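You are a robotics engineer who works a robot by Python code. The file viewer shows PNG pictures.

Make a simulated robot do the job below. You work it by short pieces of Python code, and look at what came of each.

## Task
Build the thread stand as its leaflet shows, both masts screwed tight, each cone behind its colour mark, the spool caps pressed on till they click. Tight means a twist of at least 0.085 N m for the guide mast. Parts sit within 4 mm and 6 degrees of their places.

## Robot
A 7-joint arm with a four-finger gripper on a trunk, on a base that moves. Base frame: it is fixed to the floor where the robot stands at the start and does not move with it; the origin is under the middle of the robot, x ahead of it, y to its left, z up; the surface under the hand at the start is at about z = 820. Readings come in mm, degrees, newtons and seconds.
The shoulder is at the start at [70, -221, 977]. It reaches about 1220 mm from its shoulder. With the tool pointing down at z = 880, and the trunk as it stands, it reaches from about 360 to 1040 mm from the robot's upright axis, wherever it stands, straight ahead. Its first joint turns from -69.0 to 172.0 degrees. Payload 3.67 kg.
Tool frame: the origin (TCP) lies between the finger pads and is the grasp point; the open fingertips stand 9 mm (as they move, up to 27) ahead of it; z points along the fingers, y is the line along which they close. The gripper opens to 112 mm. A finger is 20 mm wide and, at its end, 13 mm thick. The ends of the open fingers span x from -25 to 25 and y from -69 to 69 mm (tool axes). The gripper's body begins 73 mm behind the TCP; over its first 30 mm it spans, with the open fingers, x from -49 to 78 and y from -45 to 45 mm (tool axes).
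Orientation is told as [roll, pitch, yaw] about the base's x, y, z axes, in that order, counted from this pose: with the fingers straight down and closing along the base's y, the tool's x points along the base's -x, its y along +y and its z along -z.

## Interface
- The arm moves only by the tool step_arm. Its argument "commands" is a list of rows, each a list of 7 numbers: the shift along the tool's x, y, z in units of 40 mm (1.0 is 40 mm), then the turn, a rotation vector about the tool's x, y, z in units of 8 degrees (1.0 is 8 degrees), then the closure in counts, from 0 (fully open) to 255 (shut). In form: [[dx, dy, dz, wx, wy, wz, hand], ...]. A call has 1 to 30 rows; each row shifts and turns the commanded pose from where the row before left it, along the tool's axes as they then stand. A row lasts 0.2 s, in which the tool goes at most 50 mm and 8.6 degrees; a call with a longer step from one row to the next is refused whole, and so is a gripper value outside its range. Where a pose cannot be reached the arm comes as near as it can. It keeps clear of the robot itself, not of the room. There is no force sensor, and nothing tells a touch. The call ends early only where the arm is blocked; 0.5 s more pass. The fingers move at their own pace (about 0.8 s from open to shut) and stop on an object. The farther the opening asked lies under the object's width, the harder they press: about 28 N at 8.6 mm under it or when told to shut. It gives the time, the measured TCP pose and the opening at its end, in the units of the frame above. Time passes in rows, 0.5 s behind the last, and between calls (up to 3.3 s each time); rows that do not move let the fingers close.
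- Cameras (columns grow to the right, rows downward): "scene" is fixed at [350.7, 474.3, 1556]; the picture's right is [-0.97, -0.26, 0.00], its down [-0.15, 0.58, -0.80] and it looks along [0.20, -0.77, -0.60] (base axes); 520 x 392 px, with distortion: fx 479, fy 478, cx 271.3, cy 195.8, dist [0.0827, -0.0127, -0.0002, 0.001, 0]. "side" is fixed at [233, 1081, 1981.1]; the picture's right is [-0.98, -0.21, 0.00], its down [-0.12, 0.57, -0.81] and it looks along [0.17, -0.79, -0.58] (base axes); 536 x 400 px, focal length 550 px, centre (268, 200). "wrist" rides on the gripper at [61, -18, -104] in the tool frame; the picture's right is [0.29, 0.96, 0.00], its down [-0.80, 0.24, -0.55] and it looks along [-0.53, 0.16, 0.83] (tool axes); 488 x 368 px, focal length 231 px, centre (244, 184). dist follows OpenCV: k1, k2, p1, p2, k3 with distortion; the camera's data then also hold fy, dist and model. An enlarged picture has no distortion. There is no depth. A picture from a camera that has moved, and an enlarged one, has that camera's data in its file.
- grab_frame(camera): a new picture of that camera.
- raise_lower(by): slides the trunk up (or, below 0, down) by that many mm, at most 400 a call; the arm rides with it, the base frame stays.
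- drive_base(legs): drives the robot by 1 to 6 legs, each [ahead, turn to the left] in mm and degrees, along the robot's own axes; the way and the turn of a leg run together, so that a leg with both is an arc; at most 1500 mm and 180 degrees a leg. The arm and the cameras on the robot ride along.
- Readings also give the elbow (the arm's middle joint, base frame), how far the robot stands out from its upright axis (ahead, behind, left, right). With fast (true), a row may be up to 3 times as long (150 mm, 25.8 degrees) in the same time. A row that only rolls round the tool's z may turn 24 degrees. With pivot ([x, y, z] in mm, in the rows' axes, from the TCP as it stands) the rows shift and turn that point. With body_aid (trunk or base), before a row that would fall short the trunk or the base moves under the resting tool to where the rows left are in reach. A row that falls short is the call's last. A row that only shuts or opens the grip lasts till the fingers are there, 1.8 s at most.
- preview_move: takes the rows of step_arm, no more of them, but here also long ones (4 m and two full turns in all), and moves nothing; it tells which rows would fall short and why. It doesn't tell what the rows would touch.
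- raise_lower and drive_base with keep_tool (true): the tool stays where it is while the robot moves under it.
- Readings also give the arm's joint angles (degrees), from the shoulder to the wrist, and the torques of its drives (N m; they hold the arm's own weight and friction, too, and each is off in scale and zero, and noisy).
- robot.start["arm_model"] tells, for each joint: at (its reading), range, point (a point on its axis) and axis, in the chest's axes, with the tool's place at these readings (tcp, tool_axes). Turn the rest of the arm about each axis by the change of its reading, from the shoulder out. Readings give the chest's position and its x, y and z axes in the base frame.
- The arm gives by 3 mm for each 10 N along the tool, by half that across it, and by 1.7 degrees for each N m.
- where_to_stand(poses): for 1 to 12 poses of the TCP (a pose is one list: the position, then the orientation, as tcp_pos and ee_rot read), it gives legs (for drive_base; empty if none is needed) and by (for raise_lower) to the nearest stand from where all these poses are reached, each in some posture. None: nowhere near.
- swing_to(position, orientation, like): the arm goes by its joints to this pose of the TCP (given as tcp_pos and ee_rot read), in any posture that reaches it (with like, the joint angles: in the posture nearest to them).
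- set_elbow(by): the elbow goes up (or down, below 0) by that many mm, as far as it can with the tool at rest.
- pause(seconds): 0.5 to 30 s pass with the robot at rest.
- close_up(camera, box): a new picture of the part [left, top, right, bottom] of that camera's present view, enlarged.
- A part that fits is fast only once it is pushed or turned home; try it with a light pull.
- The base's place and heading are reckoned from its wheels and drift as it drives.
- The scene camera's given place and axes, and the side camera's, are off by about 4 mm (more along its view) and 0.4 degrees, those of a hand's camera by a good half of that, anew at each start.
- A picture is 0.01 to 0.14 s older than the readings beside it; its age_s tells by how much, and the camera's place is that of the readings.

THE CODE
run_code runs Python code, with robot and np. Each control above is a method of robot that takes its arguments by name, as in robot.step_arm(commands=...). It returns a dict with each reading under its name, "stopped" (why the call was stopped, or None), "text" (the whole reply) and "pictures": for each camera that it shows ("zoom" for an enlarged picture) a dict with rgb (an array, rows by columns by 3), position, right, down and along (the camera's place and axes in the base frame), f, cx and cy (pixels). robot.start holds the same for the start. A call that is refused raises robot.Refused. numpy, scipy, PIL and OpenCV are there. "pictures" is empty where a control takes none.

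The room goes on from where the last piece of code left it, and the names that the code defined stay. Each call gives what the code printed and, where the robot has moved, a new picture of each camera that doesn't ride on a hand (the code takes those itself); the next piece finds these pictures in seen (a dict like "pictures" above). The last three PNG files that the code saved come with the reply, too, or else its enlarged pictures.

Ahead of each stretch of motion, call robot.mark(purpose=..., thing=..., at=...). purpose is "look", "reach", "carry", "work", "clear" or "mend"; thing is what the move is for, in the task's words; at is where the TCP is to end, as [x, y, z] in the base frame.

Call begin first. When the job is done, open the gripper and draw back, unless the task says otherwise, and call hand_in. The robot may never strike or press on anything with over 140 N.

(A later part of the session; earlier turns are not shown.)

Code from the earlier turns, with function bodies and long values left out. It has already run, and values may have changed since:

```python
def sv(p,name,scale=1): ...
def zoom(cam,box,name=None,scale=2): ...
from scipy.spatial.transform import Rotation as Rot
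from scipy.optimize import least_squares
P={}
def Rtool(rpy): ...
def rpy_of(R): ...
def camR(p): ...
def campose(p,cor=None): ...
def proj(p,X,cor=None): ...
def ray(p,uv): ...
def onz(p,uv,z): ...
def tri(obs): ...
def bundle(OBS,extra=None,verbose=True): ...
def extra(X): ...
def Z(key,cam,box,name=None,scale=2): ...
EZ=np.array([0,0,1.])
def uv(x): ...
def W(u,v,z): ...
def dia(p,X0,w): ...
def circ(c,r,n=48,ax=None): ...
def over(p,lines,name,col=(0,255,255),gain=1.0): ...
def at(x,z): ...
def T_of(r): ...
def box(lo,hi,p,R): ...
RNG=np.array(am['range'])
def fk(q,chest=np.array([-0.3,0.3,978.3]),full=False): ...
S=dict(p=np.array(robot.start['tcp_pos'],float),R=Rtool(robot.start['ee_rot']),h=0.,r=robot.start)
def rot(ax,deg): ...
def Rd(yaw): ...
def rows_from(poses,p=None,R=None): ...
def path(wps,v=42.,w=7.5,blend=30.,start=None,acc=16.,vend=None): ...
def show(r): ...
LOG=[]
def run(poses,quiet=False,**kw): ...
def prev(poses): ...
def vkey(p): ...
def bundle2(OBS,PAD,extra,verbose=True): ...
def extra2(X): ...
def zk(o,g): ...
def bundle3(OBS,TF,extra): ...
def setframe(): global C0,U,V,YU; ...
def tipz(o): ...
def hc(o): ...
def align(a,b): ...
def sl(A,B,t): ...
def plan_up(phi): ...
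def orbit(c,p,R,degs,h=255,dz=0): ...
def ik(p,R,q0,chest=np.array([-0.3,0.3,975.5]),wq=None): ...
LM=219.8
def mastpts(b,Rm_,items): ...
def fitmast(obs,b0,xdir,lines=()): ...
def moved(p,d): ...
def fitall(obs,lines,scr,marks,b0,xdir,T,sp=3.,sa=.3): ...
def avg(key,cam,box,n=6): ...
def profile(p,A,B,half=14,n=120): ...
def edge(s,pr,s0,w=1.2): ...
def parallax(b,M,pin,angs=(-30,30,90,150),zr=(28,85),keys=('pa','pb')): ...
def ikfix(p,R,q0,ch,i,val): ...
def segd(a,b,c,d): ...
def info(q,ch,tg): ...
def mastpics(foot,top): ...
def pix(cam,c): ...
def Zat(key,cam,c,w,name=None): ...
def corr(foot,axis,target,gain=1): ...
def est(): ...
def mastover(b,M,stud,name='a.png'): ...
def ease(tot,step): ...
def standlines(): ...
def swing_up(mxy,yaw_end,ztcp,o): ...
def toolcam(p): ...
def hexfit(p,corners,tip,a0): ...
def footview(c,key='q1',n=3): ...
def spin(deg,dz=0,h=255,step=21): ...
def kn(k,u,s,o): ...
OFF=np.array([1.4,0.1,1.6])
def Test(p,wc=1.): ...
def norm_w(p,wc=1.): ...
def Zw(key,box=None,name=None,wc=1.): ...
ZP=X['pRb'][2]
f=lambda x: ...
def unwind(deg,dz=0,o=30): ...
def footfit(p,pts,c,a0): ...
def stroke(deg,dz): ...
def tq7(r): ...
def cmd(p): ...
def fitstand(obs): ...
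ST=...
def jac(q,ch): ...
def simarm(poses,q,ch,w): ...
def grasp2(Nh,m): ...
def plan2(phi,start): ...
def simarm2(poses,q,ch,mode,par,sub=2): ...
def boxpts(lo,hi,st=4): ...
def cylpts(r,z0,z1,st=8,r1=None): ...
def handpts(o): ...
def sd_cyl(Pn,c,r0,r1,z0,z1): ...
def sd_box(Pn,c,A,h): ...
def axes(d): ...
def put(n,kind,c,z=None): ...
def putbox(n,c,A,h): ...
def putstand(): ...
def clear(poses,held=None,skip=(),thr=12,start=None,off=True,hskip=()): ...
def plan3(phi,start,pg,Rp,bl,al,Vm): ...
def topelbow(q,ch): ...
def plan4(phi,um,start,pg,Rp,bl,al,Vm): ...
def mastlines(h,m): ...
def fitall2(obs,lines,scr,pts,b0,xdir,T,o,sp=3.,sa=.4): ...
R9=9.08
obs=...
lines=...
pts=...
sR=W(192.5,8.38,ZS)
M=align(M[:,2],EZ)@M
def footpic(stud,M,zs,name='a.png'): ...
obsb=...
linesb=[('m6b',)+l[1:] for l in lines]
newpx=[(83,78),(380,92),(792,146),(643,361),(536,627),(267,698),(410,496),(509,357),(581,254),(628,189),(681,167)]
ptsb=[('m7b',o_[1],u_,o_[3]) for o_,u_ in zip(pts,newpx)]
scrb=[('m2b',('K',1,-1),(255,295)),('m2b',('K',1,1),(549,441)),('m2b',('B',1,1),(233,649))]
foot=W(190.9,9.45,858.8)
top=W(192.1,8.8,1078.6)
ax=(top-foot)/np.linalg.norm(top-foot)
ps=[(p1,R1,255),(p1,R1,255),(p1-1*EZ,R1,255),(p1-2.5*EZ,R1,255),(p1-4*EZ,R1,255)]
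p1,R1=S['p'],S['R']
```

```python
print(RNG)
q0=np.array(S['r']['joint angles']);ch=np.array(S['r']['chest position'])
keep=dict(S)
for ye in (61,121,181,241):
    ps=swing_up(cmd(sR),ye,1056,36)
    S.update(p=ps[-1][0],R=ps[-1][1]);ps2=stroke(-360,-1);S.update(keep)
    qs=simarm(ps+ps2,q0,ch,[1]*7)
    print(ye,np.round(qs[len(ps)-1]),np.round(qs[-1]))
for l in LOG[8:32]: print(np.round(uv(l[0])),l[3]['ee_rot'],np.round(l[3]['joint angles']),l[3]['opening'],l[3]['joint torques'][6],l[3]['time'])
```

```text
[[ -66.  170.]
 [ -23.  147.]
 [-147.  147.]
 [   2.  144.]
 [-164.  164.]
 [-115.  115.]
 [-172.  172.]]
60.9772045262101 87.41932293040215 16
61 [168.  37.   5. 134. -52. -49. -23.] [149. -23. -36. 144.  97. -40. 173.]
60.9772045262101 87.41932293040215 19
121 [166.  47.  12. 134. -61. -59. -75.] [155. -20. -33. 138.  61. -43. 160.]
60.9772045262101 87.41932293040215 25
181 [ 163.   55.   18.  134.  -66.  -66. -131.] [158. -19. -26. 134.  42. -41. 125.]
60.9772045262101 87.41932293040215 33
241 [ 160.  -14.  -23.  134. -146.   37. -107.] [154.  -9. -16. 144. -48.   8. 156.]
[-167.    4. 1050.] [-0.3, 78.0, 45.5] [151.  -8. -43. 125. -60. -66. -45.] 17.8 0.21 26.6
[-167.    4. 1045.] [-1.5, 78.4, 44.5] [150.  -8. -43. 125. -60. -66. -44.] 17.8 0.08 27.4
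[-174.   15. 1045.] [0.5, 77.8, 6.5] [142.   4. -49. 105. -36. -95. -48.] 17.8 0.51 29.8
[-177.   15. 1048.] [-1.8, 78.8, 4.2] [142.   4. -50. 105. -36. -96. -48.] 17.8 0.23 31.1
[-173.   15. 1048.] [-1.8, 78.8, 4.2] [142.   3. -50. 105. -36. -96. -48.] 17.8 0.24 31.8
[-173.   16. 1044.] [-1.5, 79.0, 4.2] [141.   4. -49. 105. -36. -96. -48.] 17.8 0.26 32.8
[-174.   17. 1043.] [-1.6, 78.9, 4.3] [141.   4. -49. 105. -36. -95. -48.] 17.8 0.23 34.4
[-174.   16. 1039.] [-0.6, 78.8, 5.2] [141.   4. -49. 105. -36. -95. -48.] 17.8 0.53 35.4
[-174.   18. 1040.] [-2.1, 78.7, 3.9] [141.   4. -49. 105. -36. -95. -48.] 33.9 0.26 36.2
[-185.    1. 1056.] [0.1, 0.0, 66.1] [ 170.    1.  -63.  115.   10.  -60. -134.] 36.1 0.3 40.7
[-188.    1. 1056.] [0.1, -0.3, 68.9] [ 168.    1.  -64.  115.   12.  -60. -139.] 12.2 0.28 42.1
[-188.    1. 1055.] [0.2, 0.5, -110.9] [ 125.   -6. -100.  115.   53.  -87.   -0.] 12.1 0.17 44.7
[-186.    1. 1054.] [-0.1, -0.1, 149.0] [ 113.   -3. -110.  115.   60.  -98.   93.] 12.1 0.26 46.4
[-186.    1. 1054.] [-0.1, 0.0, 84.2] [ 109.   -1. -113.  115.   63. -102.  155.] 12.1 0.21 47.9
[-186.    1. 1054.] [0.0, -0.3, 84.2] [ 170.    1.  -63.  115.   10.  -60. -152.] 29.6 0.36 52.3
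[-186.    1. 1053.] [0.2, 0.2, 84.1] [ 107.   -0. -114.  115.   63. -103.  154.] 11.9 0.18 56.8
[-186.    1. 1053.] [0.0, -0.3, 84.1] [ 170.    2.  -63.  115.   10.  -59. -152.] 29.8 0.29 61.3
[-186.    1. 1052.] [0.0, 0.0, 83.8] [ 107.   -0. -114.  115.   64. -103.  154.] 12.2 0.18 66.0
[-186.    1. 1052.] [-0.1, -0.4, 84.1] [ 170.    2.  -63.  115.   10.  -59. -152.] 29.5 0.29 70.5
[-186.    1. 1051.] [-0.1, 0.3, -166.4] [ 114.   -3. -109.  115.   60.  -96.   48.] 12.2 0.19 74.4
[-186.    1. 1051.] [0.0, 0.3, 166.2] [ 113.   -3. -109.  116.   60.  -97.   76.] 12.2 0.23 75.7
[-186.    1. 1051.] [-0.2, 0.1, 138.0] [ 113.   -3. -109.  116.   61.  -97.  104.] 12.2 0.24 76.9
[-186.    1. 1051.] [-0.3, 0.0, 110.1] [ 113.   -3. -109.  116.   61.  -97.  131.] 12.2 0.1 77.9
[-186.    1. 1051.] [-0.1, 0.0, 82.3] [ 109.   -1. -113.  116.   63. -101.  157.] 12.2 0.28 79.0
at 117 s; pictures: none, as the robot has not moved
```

```python
keep=dict(S)
def trial(ye,dzc,dx=0,verbose=False):
    ps=swing_up(cmd(sR),ye,1056,36)
    S.update(p=ps[-1][0],R=ps[-1][1]);ps2=stroke(-360,-1);S.update(p=ps2[-1][0],R=ps2[-1][1]);ps3=unwind(360);S.update(keep)
    qs=simarm(ps,q0,ch,[1]*7);q=qs[-1];c=ch.copy()
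    for i in range(10):
        c=c+np.array([dx,0,dzc])/10;q=simarm([ps[-1]],q,c,[1]*7)[-1]
    q2=simarm(ps2+ps3,q,c,[1]*7)
    print('ye',ye,'dz',dzc,'dx',dx,'\n ',info(q,c,sR+ZP*0))
    for i in ([5,10,14,len(ps2)-1,-1] if verbose else [len(ps2)-1,-1]): print('   ',info(q2[i],c,sR), round(np.linalg.norm(fk(q2[i],c)[0]-(ps2+ps3)[i][0]),1))
for dzc,dx in [(0,0),(-190,0),(-300,0),(0,-150),(-190,-120),(150,0)]:
    trial(181,dzc,dx,True)
```

```text
60.9772045262101 87.41932293040215 25
ye 181 dz 0 dx 0 
  (array([ 163.,   55.,   18.,  134.,  -66.,  -66., -131.]), 'elbow', array([-225., -150., 1460.]), 'LOS', [318, 330])
    (array([168.,  40.,   6., 134., -55., -51., -50.]), 'elbow', array([-144., -189., 1560.]), 'LOS', [318, 330]) 0.0
    (array([168.,  14.,  -7., 134., -22., -34.,  30.]), 'elbow', array([  44., -249., 1657.]), 'LOS', [318, 330]) 0.0
    (array([164.,  -4., -17., 134.,  16., -33.,  82.]), 'elbow', array([ 204., -281., 1662.]), 'LOS', [317, 329]) 0.0
    (array([158., -19., -26., 134.,  42., -41., 125.]), 'elbow', array([ 337., -297., 1620.]), 'LOS', [317, 329]) 0.0
    (array([ 162.,   57.,   20.,  134.,  -67.,  -68., -130.]), 'elbow', array([-233., -144., 1444.]), 'LOS', [317, 329]) 0.0
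60.9772045262101 87.41932293040215 25
ye 181 dz -190 dx 0 
  (array([ 170.,   57.,   34.,  124.,  -52.,  -88., -135.]), 'elbow', array([-250., -183., 1271.]), 'LOS', [318, 330])
    (array([170.,  57.,  34., 124., -52., -88., -44.]), 'elbow', array([-250., -183., 1271.]), 'LOS', [318, 330]) 0.0
    (array([170.,  57.,  34., 124., -52., -88.,  67.]), 'elbow', array([-250., -183., 1271.]), 'LOS', [318, 330]) 0.0
    (array([170.,  57.,  34., 124., -52., -88., 156.]), 'elbow', array([-250., -183., 1270.]), 'LOS', [317, 329]) 0.0
    (array([172.,  -2., -16., 118.,   5., -65., 160.]), 'elbow', array([ 158., -343., 1494.]), 'LOS', [327, 337]) 38.2
    (array([ 176.,   18.,    2.,  121.,  -27.,  -64., -166.]), 'elbow', array([ -14., -301., 1473.]), 'LOS', [293, 304]) 43.8
60.9772045262101 87.41932293040215 25
ye 181 dz -300 dx 0 
  (array([ 170.,   55.,   43.,  115.,  -46.,  -99., -136.]), 'elbow', array([-237., -189., 1181.]), 'LOS', [318, 330])
    (array([170.,  55.,  43., 115., -46., -99., -45.]), 'elbow', array([-237., -189., 1181.]), 'LOS', [318, 330]) 0.0
    (array([170.,  55.,  43., 115., -46., -99.,  66.]), 'elbow', array([-237., -188., 1180.]), 'LOS', [318, 330]) 0.0
    (array([170.,  55.,  43., 115., -46., -99., 155.]), 'elbow', array([-237., -188., 1180.]), 'LOS', [317, 329]) 0.0
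    (array([173.,   0., -14., 104.,   1., -84., 165.]), 'elbow', array([ 136., -342., 1386.]), 'LOS', [320, 333]) 58.4
    (array([ 180.,  120.,   86.,  115., -105., -111.,  -67.]), 'elbow', array([-319., -240.,  641.]), 'LOS', [424, 423]) 530.6
60.9772045262101 87.41932293040215 25
ye 181 dz 0 dx -150 
  (array([ 147.,   46.,   27.,  114.,  -60.,  -64., -141.]), 'elbow', array([-191., -212., 1471.]), 'LOS', [318, 330])
    (array([153.,  32.,  12., 114., -46., -52., -61.]), 'elbow', array([-107., -248., 1554.]), 'LOS', [318, 330]) 0.0
    (array([155.,   9.,  -5., 114.,  -9., -40.,  20.]), 'elbow', array([  69., -305., 1622.]), 'LOS', [318, 330]) 0.0
    (array([151.,  -9., -19., 114.,  26., -43.,  78.]), 'elbow', array([ 226., -342., 1606.]), 'LOS', [317, 329]) 0.0
    (array([144., -23., -32., 114.,  47., -52., 129.]), 'elbow', array([ 339., -361., 1550.]), 'LOS', [317, 329]) 0.0
    (array([ 146.,   47.,   28.,  114.,  -61.,  -65., -140.]), 'elbow', array([-196., -209., 1462.]), 'LOS', [317, 329]) 0.0
60.9772045262101 87.41932293040215 25
ye 181 dz -190 dx -120 
  (array([ 161.,   45.,   30.,  110.,  -49.,  -81., -145.]), 'elbow', array([-206., -258., 1333.]), 'LOS', [318, 330])
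    (array([169.,  29.,  12., 110., -33., -69., -68.]), 'elbow', array([-120., -329., 1424.]), 'LOS', [318, 330]) 0.0
    (array([169.,  29.,  12., 110., -33., -68.,  43.]), 'elbow', array([-120., -329., 1425.]), 'LOS', [318, 330]) 0.0
    (array([169.,  29.,  12., 110., -33., -68., 131.]), 'elbow', array([-120., -329., 1425.]), 'LOS', [317, 329]) 0.0
    (array([162., -19., -29., 110.,  28., -66., 142.]), 'elbow', array([ 274., -436., 1445.]), 'LOS', [307, 322]) 0.0
    (array([ 170.,   28.,   11.,  110.,  -32.,  -67., -161.]), 'elbow', array([-111., -337., 1432.]), 'LOS', [319, 331]) 3.0
60.9772045262101 87.41932293040215 25
ye 181 dz 150 dx 0 
  (array([ 146.,   52.,   15.,  135.,  -83.,  -51., -122.]), 'elbow', array([-179.,  -75., 1574.]), 'LOS', [318, 330])
    (array([148.,  47.,  10., 135., -81., -45., -32.]), 'elbow', array([-145.,  -77., 1611.]), 'LOS', [318, 330]) 0.0
    (array([150.,  34.,   3., 135., -72., -32.,  74.]), 'elbow', array([ -58.,  -87., 1677.]), 'LOS', [318, 330]) 0.0
    (array([149.,  18.,  -5., 135., -48., -17., 143.]), 'elbow', array([  69., -106., 1728.]), 'LOS', [317, 329]) 0.0
    (array([148.,   7., -11., 135.,  -2., -12., 168.]), 'elbow', array([ 163., -123., 1739.]), 'LOS', [317, 329]) 0.0
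    (array([ 146.,   53.,   15.,  135.,  -84.,  -52., -122.]), 'elbow', array([-182.,  -74., 1569.]), 'LOS', [317, 329]) 0.0
at 117 s; pictures: none, as the robot has not moved
```

```python
p1,R1=S['p'],S['R']
robot.mark(purpose='clear',thing='second mast',at=list(p1-0.7*EZ))
r=run([(p1-0.7*EZ,R1,255),(p1-0.7*EZ,R1,255),(p1-0.7*EZ,R1,hc(36))])
footpic(sR,M,(-8,),'a.png')
p=Zat('m2c','scene',at(sR,1065),25)
over(p,[mastpts(at(sR,ZP+4),M,[(a,LM,R9) for a in range(-30,331,60)]),at(sR,ZP+4+LM+16.1)],'b.png',gain=1.4)
```

```text
t 117.9 uvz [ 213.4     8.96 1045.2 ] rpy [1.6, 87.1, 62.5] open 36.1 err [0.03 0.6  0.78] aerr [ 0.28 -0.14 -0.08] 
 q [135.0, -11.5, 6.0, 118.1, -48.2, -95.0, -14.4] tq [44.03, 4.92, -1.73, -6.17, -0.41, -1.86, 0.22] chest z 1172.9 stop None
at 118 s; pictures: scene, side, a.png, b.png
```

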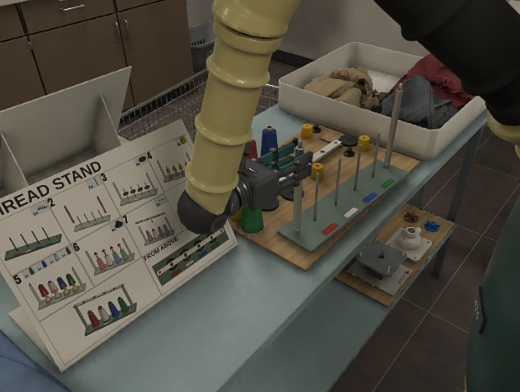

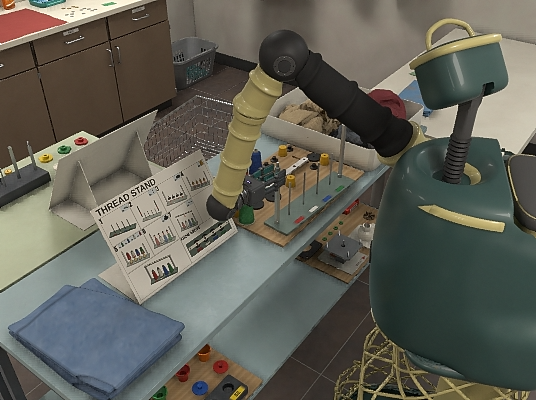

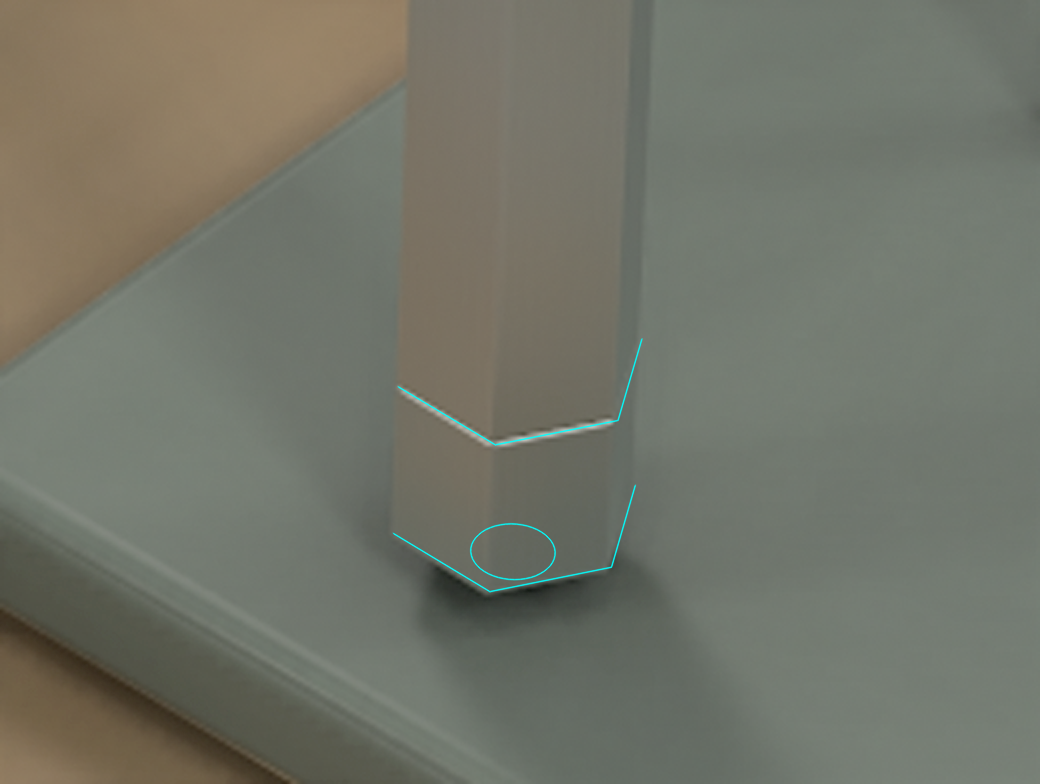

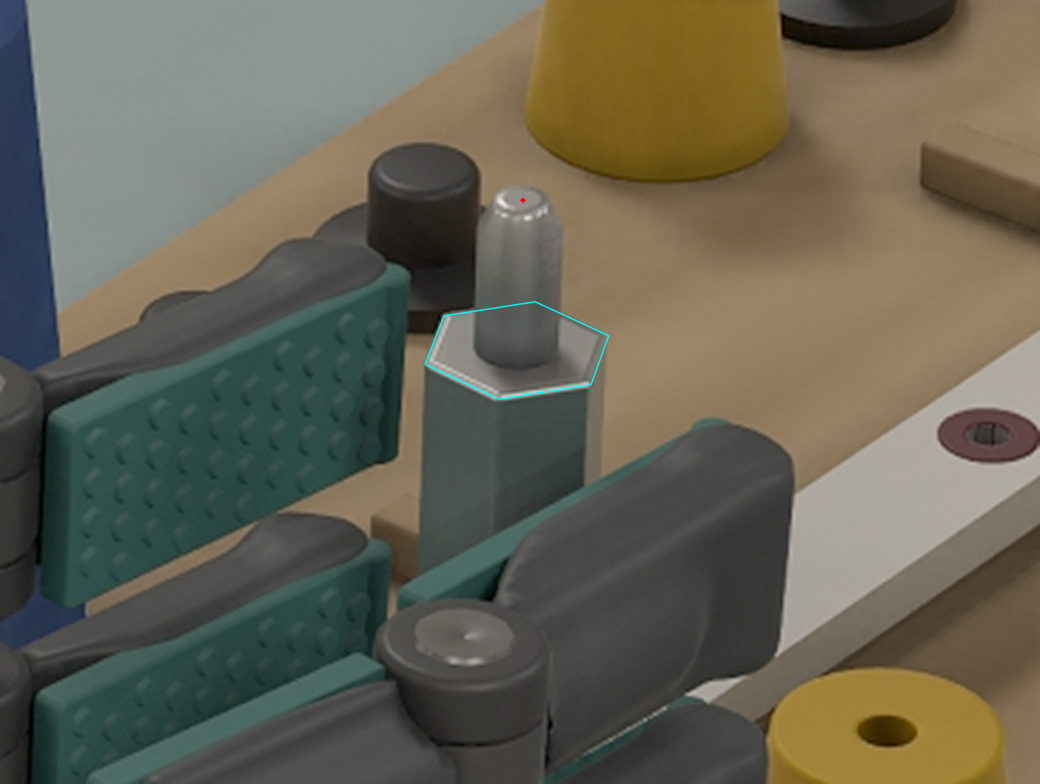

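```python
put('mastR','mast',sR,ZP+4)
ps=swing_up(at(sR,0)-OFF,181,1056-OFF[2],36)
clear(ps,thr=25)
pv=prev(ps)
```

```text
60.9772045262101 87.41932293040215 25
near: [((7.3, 13), ('hand', 'mastR'))]
would fall short: row 11, 12, 13, 14, 15, 16, 17 (row 11: joint 4 at its end (1 is at the shoulder); short by 2.0 mm and 3.0 degrees; another posture of the arm reaches the last pose; with body_aid the robot looks for a place from which the rows are in reach)
at 118 s; pictures: scene, side
```

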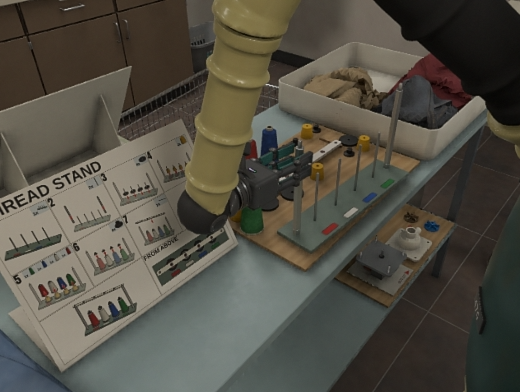

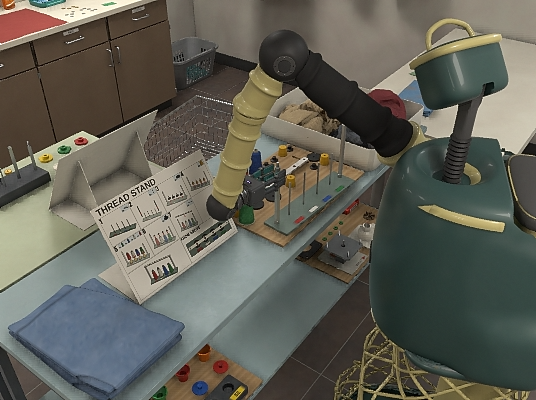

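```python
def swing_up2(mxy,yaw_end,ztcp,o,lag=2.0):
    p0_,R_=S['p'],S['R'];piv0=p0_+R_[:,2]*18;piv1=at(mxy,ztcp-18)
    ydir=R_[:,1];psi0=np.degrees(np.arctan2(ydir[1],ydir[0]))-90
    Rl=rot(EZ,-psi0)@R_;dpsi=yaw_end-psi0
    def pose(t):
        a=1-(1-t)**1.5;R=rot(EZ,psi0+dpsi*t**lag)@sl(Rl,Rd(0),a);return (piv0+(piv1-piv0)*a-R[:,2]*18,R,hc(o))
    g=np.linspace(0,1,300);Ps=[pose(t) for t in g]
    cs=np.concatenate([[0],np.cumsum([np.degrees(np.linalg.norm(Rot.from_matrix(a[1].T@b[1]).as_rotvec())) for a,b in zip(Ps[:-1],Ps[1:])])])
    return [pose(np.interp(s*cs[-1],cs,g)) for s in ease(1,7.8/cs[-1])]
for lag in (2,3):
    ps=swing_up2(at(sR,0)-OFF,181,1056-OFF[2],36,lag);print(len(ps))
    qs=simarm(ps,np.array(S['r']['joint angles']),ch,[1]*7);print(np.round(np.max(qs,0)),np.round(np.min(qs,0)),info(qs[-1],ch,sR))
    clear(ps,thr=25);pv=prev(ps)
```

```text
23
[167.  54.  18. 139. -48. -54. -14.] [ 136.  -11.    6.  119.  -73.  -93. -131.] (array([ 163.,   54.,   18.,  134.,  -66.,  -65., -131.]), 'elbow', array([-223., -150., 1462.]), 'LOS', [317, 329])
near: [((8.0, 0), ('hand', 'mastR'))]
every row is in reach
25
[166.  55.  19. 137. -48. -55. -14.] [ 136.  -11.    6.  119.  -68.  -93. -131.] (array([ 162.,   55.,   19.,  134.,  -66.,  -67., -131.]), 'elbow', array([-228., -147., 1454.]), 'LOS', [317, 329])
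near: [((8.0, 0), ('hand', 'mastR'))]
every row is in reach
at 118 s; pictures: scene, side
```

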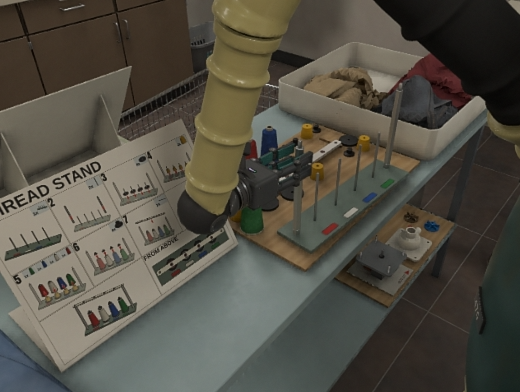

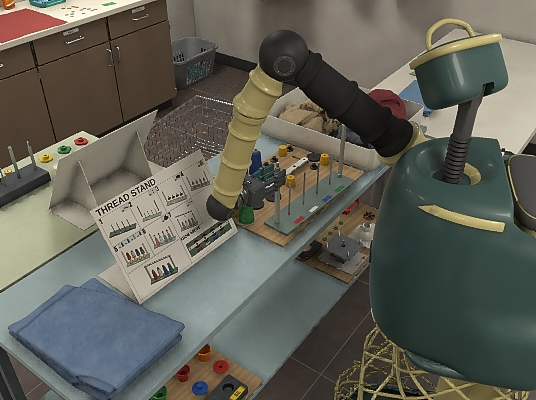

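```python
ps=swing_up2(at(sR,0)-OFF,181,1056-OFF[2],36,2.3)
robot.mark(purpose='reach',thing='second mast, from above, to screw it',at=list(ps[-1][0]))
r=run(ps);print(uv(np.array(r['elbow'])))
p=Zw('k1',[200,110,330,208],'a.png')
over(p,[mastpts(at(sR,ZP+4),M,[(a,LM,R9) for a in range(-30,331,60)]),at(sR,ZP+4+LM+16.1)],'b.png',gain=1.2)
```

```text
t 123.2 uvz [ 190.73    7.46 1055.4 ] rpy [0.0, 0.1, -179.1] open 36.1 err [-1.11  0.32  1.  ] aerr [ 0.  -0.1 -0.1] 
 q [162.8, 54.8, 18.7, 134.1, -65.9, -66.1, -130.7] tq [25.87, -27.72, 14.05, -8.02, 0.0, 0.03, 0.25] chest z 1171.9 stop None
[-225.73 -147.74 1457.6 ]
at 123 s; pictures: scene, side, a.png, b.png
```

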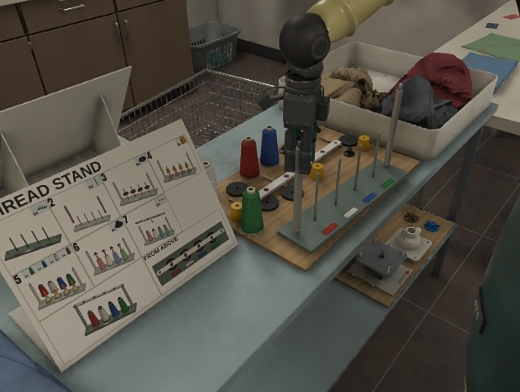

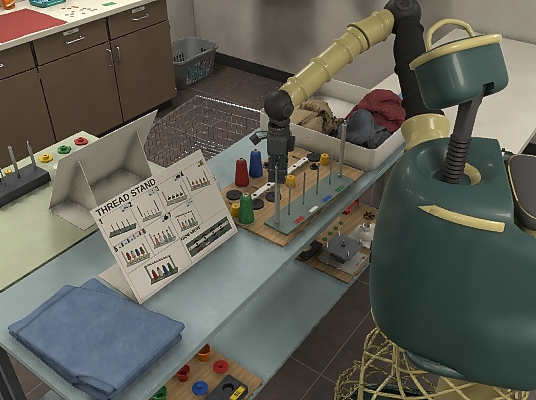

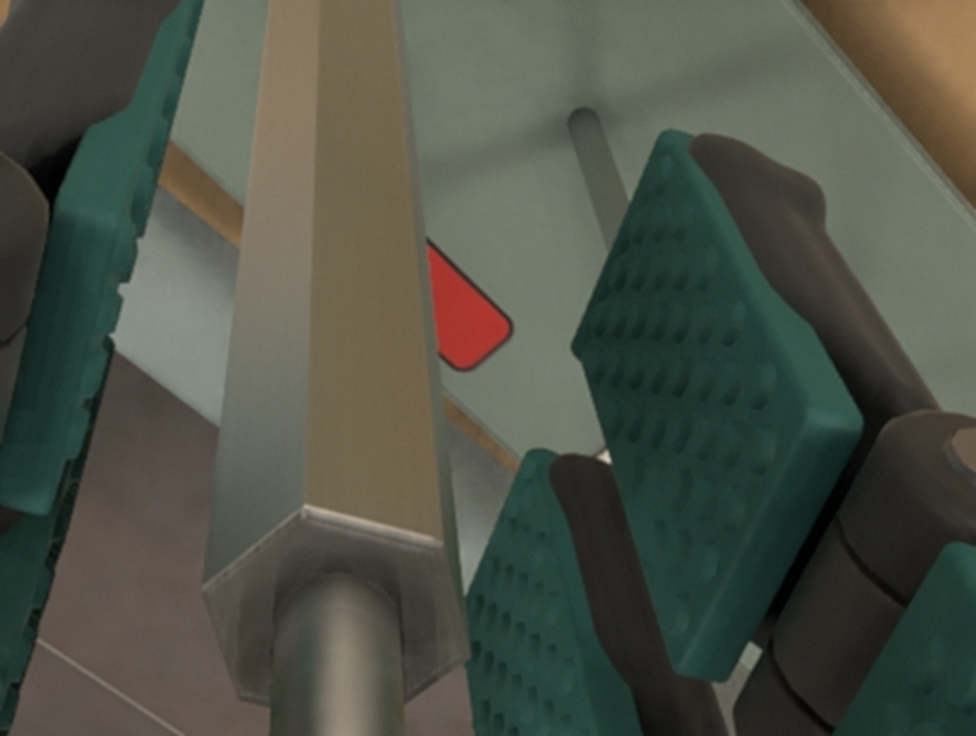

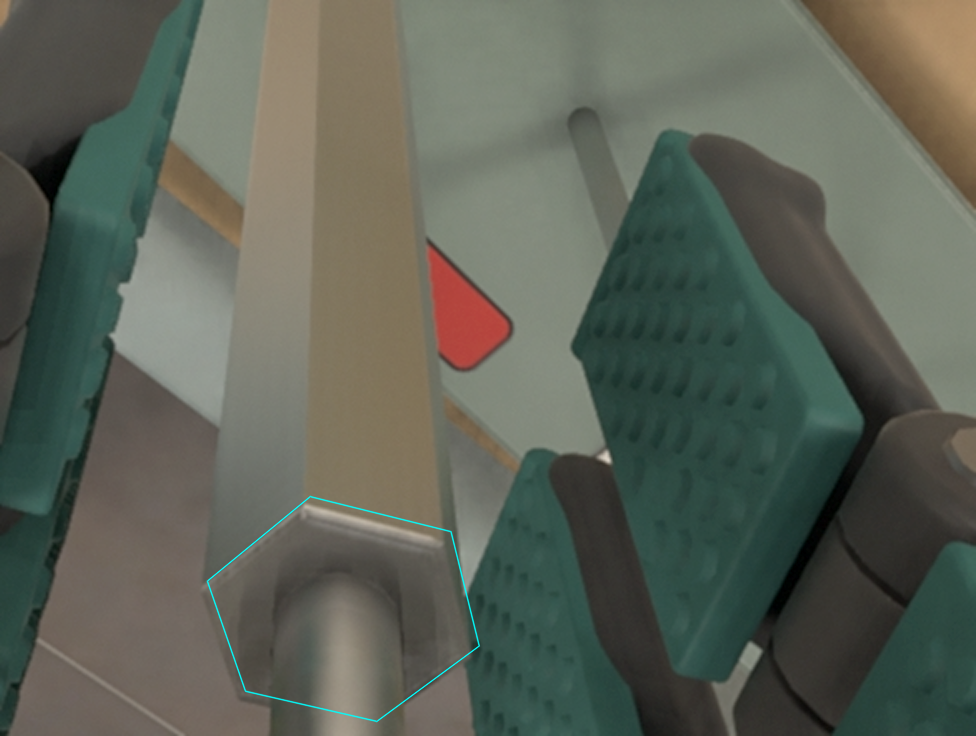

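```python
def hexfit2(p,corners,z0):
    q=toolcam(p)
    def f(x):
        pts=[[x[0]+9.1*np.cos(np.radians(a+x[3])),x[1]+9.1*np.sin(np.radians(a+x[3])),x[2]] for a,u in corners]
        return np.concatenate([(proj(q,np.array(pts))-np.array([u for a,u in corners])).ravel()/2,[(x[2]-z0)/.5]])
    s=least_squares(f,[0,0,z0,0]);print('mast in tool x,y,z,turn',s.x,np.round(s.fun,1));return s.x
x=hexfit2(P['k1'],[(-90,(203,587)),(-30,(304,504)),(30,(446,540)),(90,(472,656)),(-150,(240,699))],1056-1069.2)
keep=dict(S)
ps=stroke(-360,-1);prev(ps);ps=stroke(-385,-1);prev(ps);print(S['r']['text'])
```

```text
mast in tool x,y,z,turn [ -0.04  -0.34 -13.44  -0.08] [-0.3  0.5  0.7  0.5 -0.4  0.4  0.2 -0.9 -0.3 -0.7 -0.5]
every row is in reach
every row is in reach
time: 123.2
tcp_pos: [505.5, -321.2, 1055.4]
ee_rot: [0.0, 0.1, -179.1]
opening: 36.1
joint angles: [162.8, 54.8, 18.7, 134.1, -65.9, -66.1, -130.7]
joint torques: [25.87, -27.72, 14.05, -8.02, 0.0, 0.03, 0.25]
elbow: [194.2, -638.4, 1457.6]
joints allow a turn about the tool's z of: [330.0, -40.0]
trunk travel left (down, up): [-620.0, 220.0]
robot x, y, heading: [0.3, -0.7, 0.2]
stands out: [593.0, 280.0, 300.0, 738.0]
chest position: [1.7, -0.1, 1171.9]
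chest axes: [[1.0, 0.0, -0.0002], [0.0, 1.0, 0.0007], [0.0002, -0.0007, 1.0]]
at 123 s; pictures: scene, side
```

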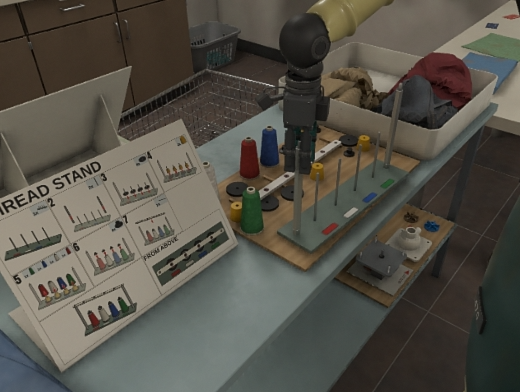

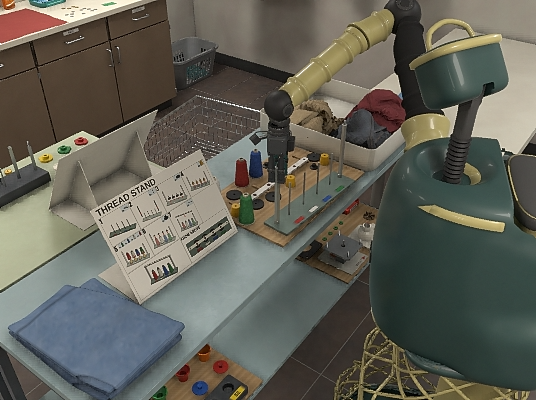

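```python
robot.mark(purpose='work',thing='screw the second mast tight',at=list(S['p']-EZ))
ps=[(S['p'],S['R'],255)]+spin(-360,-1,255,step=21)
r=run(ps);print(uv(np.array(r['elbow'])))
footpic(sR,M,(-9,),'a.png')
```

```text
t 128.2 uvz [ 191.55    8.08 1054.2 ] rpy [0.1, 0.1, -179.4] open 12.1 err [-0.29  0.93  0.8 ] aerr [-0.1 -0.1 -0.4] 
 q [160.3, -14.4, -22.4, 134.1, 34.6, -37.2, 133.2] tq [29.56, 2.47, -4.07, -10.52, 0.24, -0.56, 0.25] chest z 1172.2 stop None
[ 294.9  -295.28 1640.1 ]
at 128 s; pictures: scene, side, a.png
```

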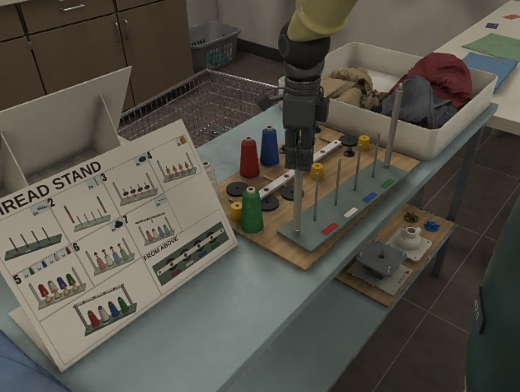

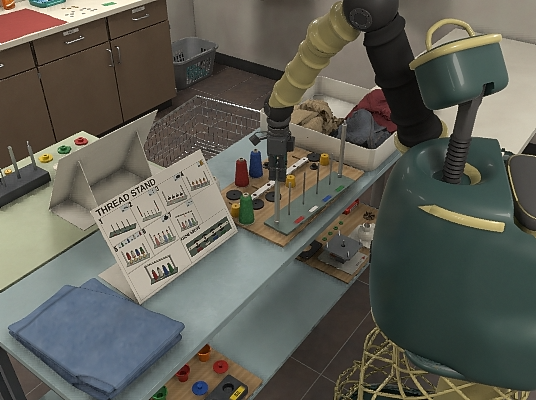

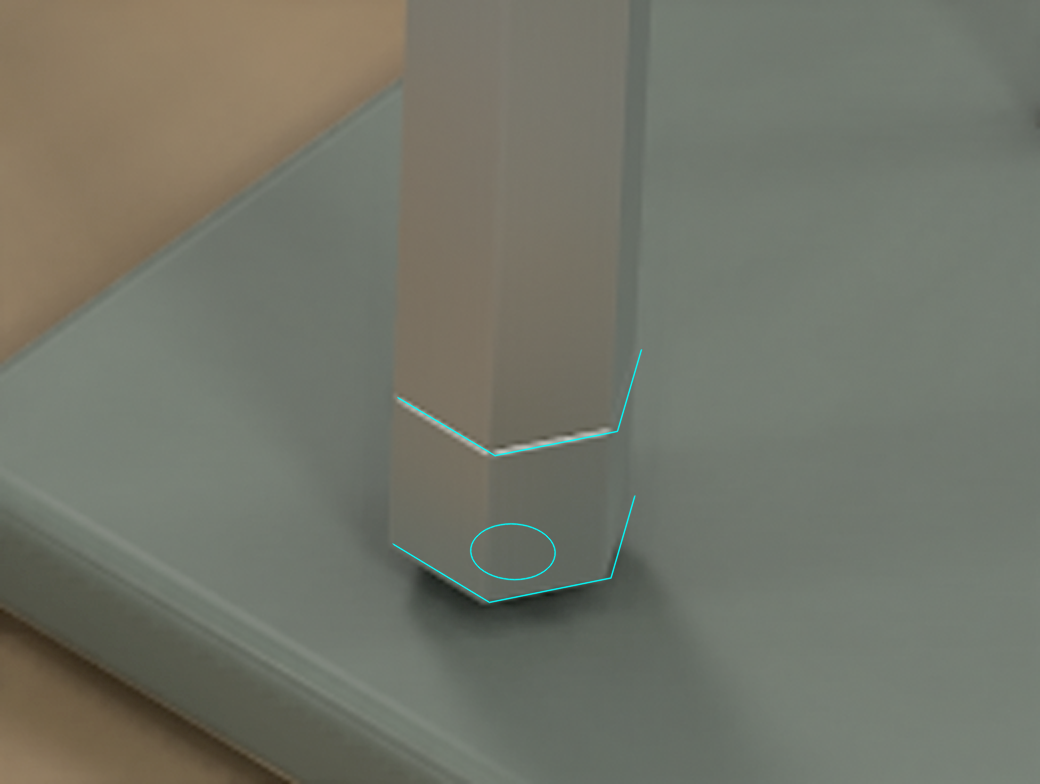

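```python
for k in range(2):
    robot.mark(purpose='work',thing='screw the second mast tight',at=list(S['p']-EZ))
    r=run(unwind(360,0))
    assert abs(r['joint angles'][6]+131)<15
    r=run([(S['p'],S['R'],255)]+spin(-360,-1,255,step=21))
    assert r['opening']<12.7
footpic(sR,M,(-11,),'a.png')
```

```text
t 132.7 uvz [ 190.73    7.46 1052.7 ] rpy [-0.2, 0.1, -178.9] open 29.7 err [-1.11  0.32 -0.7 ] aerr [ 0.2 -0.1  0.1] 
 q [160.3, 58.3, 22.3, 134.2, -68.1, -69.3, -129.3] tq [25.44, -27.88, 14.65, -7.94, -0.14, 0.08, 0.24] chest z 1173.8 stop None
t 137.5 uvz [ 192.89    8.14 1051.6 ] rpy [-0.2, 0.1, -179.2] open 11.9 err [ 1.05  0.99 -0.8 ] aerr [ 0.2 -0.1 -0.2] 
 q [164.3, -1.3, -14.8, 134.0, 10.3, -31.5, 156.5] tq [29.87, -5.51, -1.14, -12.21, -0.03, 0.34, 0.28] chest z 1173.3 stop None
t 142.2 uvz [ 190.7     8.13 1052.  ] rpy [-0.1, 0.1, -179.1] open 29.3 err [-1.14  0.99 -0.4 ] aerr [ 0.1 -0.1 -0.1] 
 q [156.1, 62.4, 28.3, 134.1, -70.4, -73.9, -127.2] tq [25.7, -28.11, 15.0, -7.26, -0.13, 0.1, 0.33] chest z 1173.3 stop None
t 147.0 uvz [ 192.52    7.54 1049.9 ] rpy [0.0, 0.0, -179.0] open 12.0 err [ 0.68  0.4  -1.5 ] aerr [-0.  0. -0.] 
 q [163.6, -3.7, -16.1, 134.1, 15.4, -31.9, 151.4] tq [27.86, -2.37, -2.47, -9.88, -0.29, -0.5, 0.21] chest z 1170.9 stop None
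at 147 s; pictures: scene, side, a.png
```

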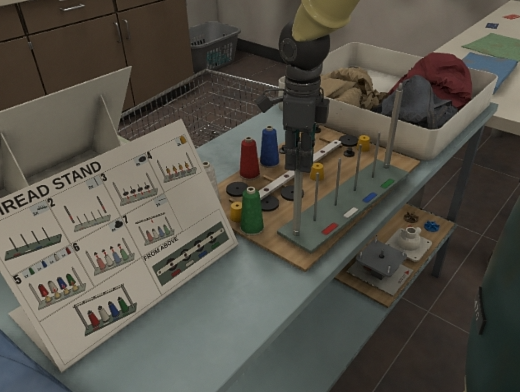

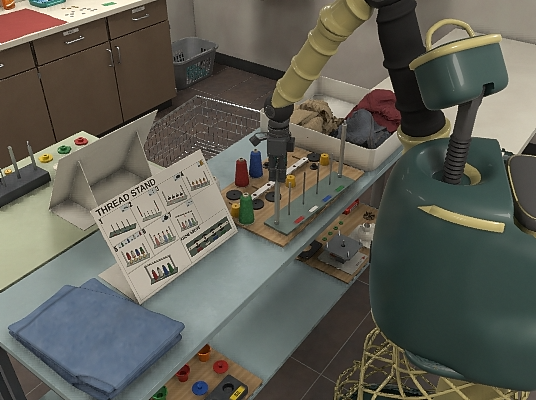

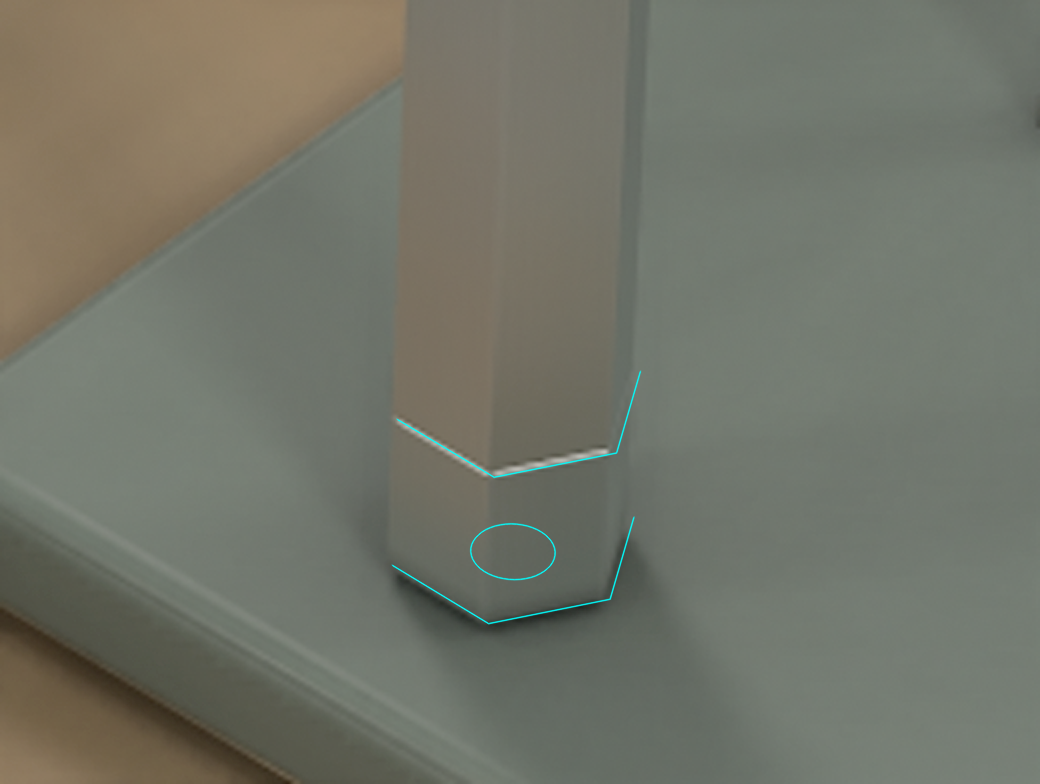

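```python
robot.mark(purpose='work',thing='screw the second mast tight',at=list(S['p']-EZ))
r=run(unwind(360,0))
assert abs(r['joint angles'][6]+131)<15
r=run([(S['p'],S['R'],255)]+spin(-345,-0.95,255,step=21))
footpic(sR,rot(EZ,15)@M,(-11.95,),'a.png')
p=Zw('k2',[200,125,330,223],'b.png',wc=0)
pg=Zat('k3','scene',at(ST['sG'],ZP+5),12);over(pg,[circ(at(ST['sG'],ZP),9.1)],'c.png',gain=1.4)
```

```text
t 151.5 uvz [ 192.4     8.25 1051.4 ] rpy [-0.1, 0.0, -178.9] open 29.5 err [0.56 1.11 0.  ] aerr [0.1 0.  0.1] 
 q [156.8, 61.7, 27.2, 134.2, -70.1, -73.1, -127.6] tq [25.69, -28.98, 14.95, -7.25, -0.07, 0.1, 0.31] chest z 1172.9 stop None
t 156.2 uvz [ 192.53    7.31 1049.6 ] rpy [0.0, 0.4, -164.2] open 12.2 err [ 0.69  0.17 -0.85] aerr [ 0.11 -0.38 -0.2 ] 
 q [164.4, -0.7, -14.4, 134.3, 9.0, -30.8, 142.7] tq [27.05, -4.47, -0.44, -9.94, -0.02, -0.03, 0.32] chest z 1172.2 stop None
at 156 s; pictures: scene, side, a.png, b.png, c.png
```

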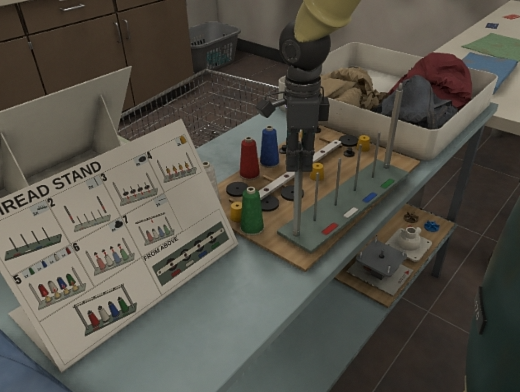

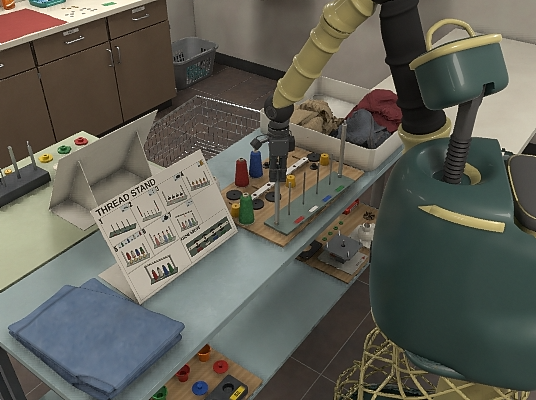

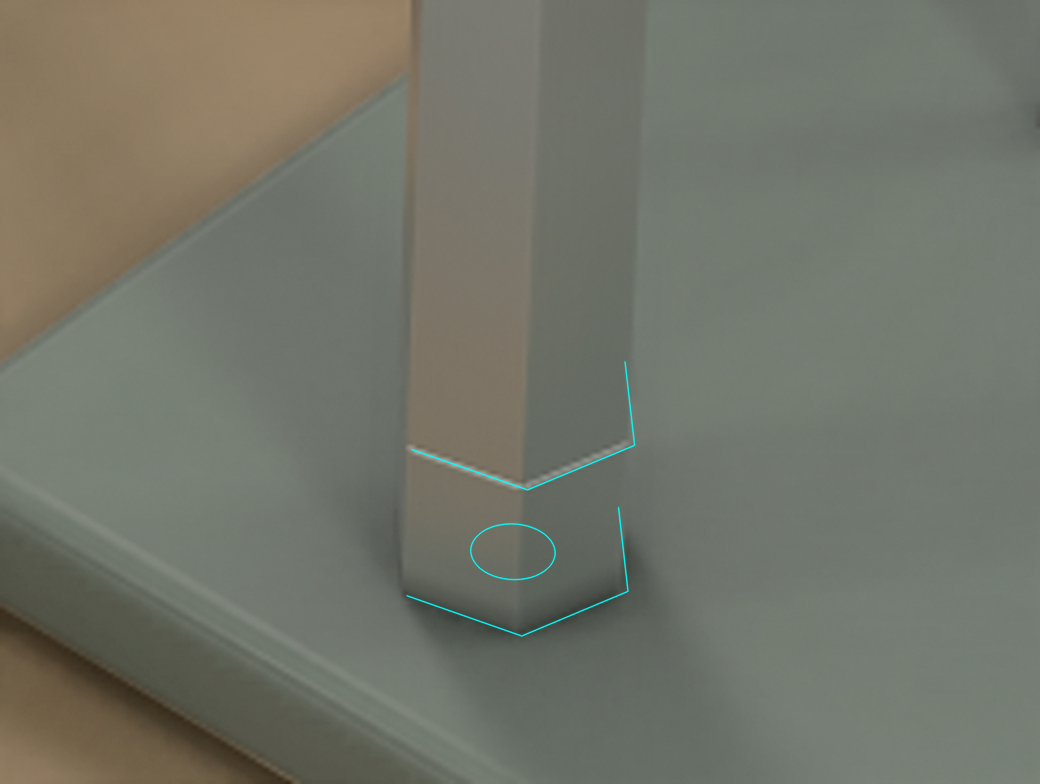

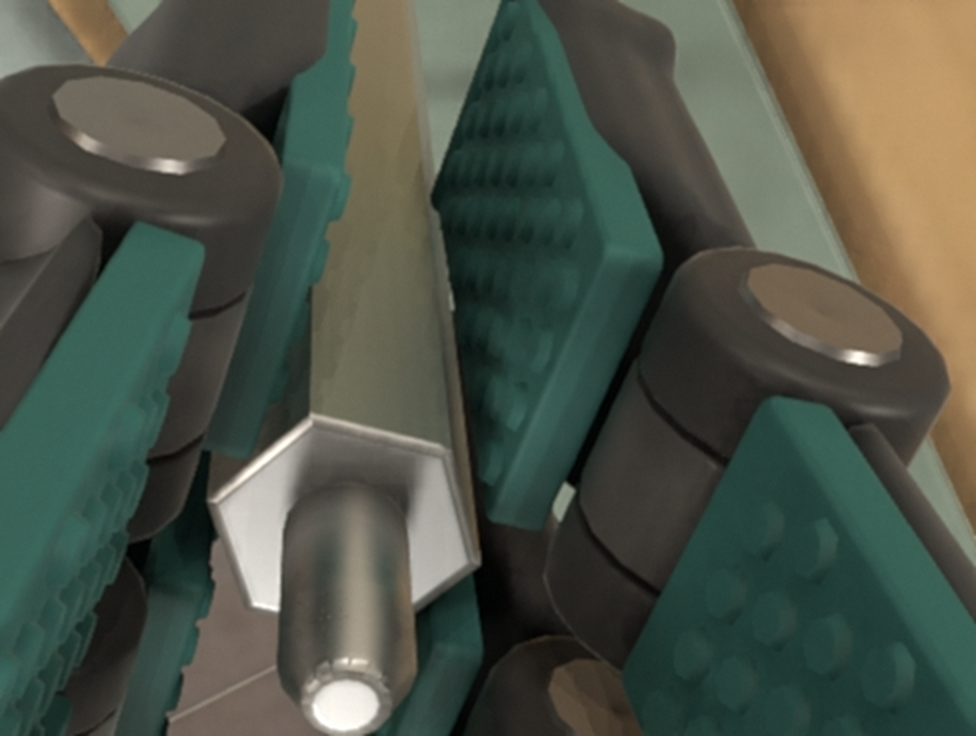

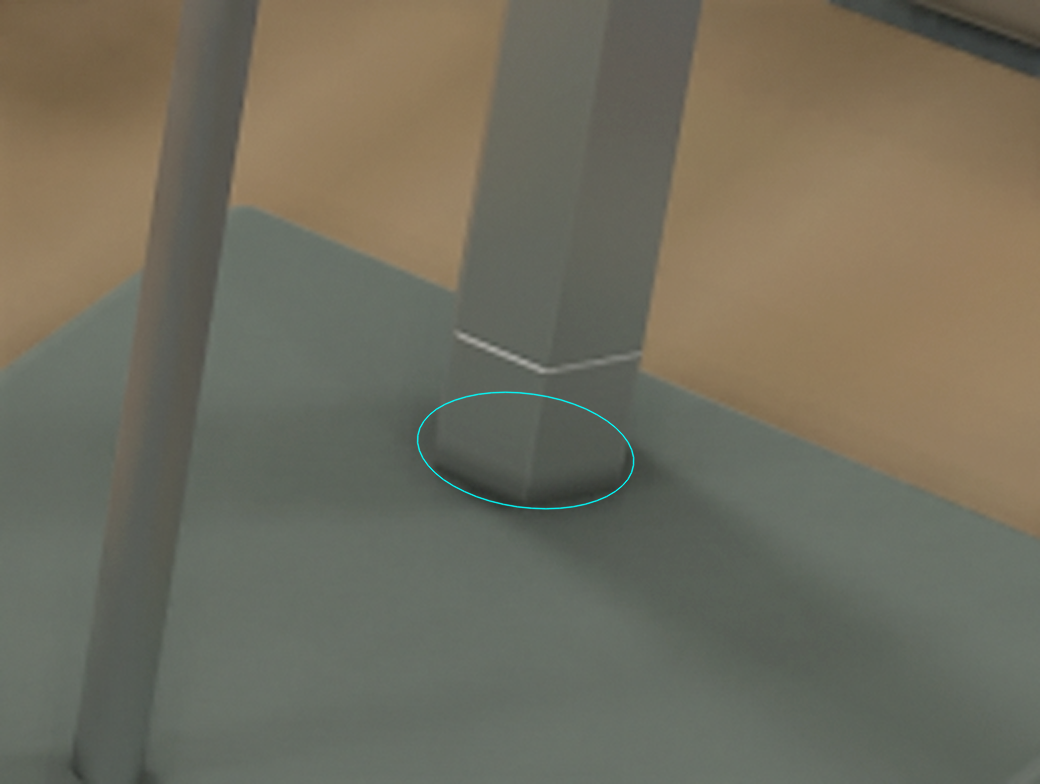

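```python
for l in LOG[31:38]: print(l[3]['ee_rot'],l[3]['opening'],l[3]['joint torques'][6],l[3]['time'])
robot.mark(purpose='work',thing='screw the second mast tight',at=list(S['p']))
r=run(spin(-28,-0.05,255,step=9))
footpic(sR,rot(EZ,-13)@M,(-12,),'a.png')
p=Zw('k2b',[200,125,330,223],'b.png',wc=0)
pg=Zat('k3b','scene',at(ST['sG'],ZP+5),12);over(pg,[circ(at(ST['sG'],ZP),9.1)],'c.png',gain=1.4)
```

```text
[-0.1, 0.0, 82.3] 12.2 0.28 79.0
[0.2, -0.2, 81.9] 29.4 0.29 83.8
[0.0, 0.0, 36.7] 13.1 0.23 85.7
[1.5, 1.6, -10.3] 16.6 0.72 87.2
[0.3, 0.2, -11.3] 44.2 0.2 89.2
[-0.1, 0.1, 52.2] 26.0 0.26 93.3
[-0.8, -0.3, 66.1] 6.0 0.42 96.2
t 157.7 uvz [ 192.52    7.54 1049.6 ] rpy [-0.1, -0.1, 168.4] open 13.6 err [ 0.68  0.4  -0.8 ] aerr [0.12 0.08 0.4 ] 
 q [161.4, -10.1, -19.8, 134.1, 27.9, -34.5, 151.8] tq [29.29, -0.37, -4.19, -9.31, -0.03, -0.33, 0.51] chest z 1172.4 stop None
at 158 s; pictures: scene, side, a.png, b.png, c.png
```

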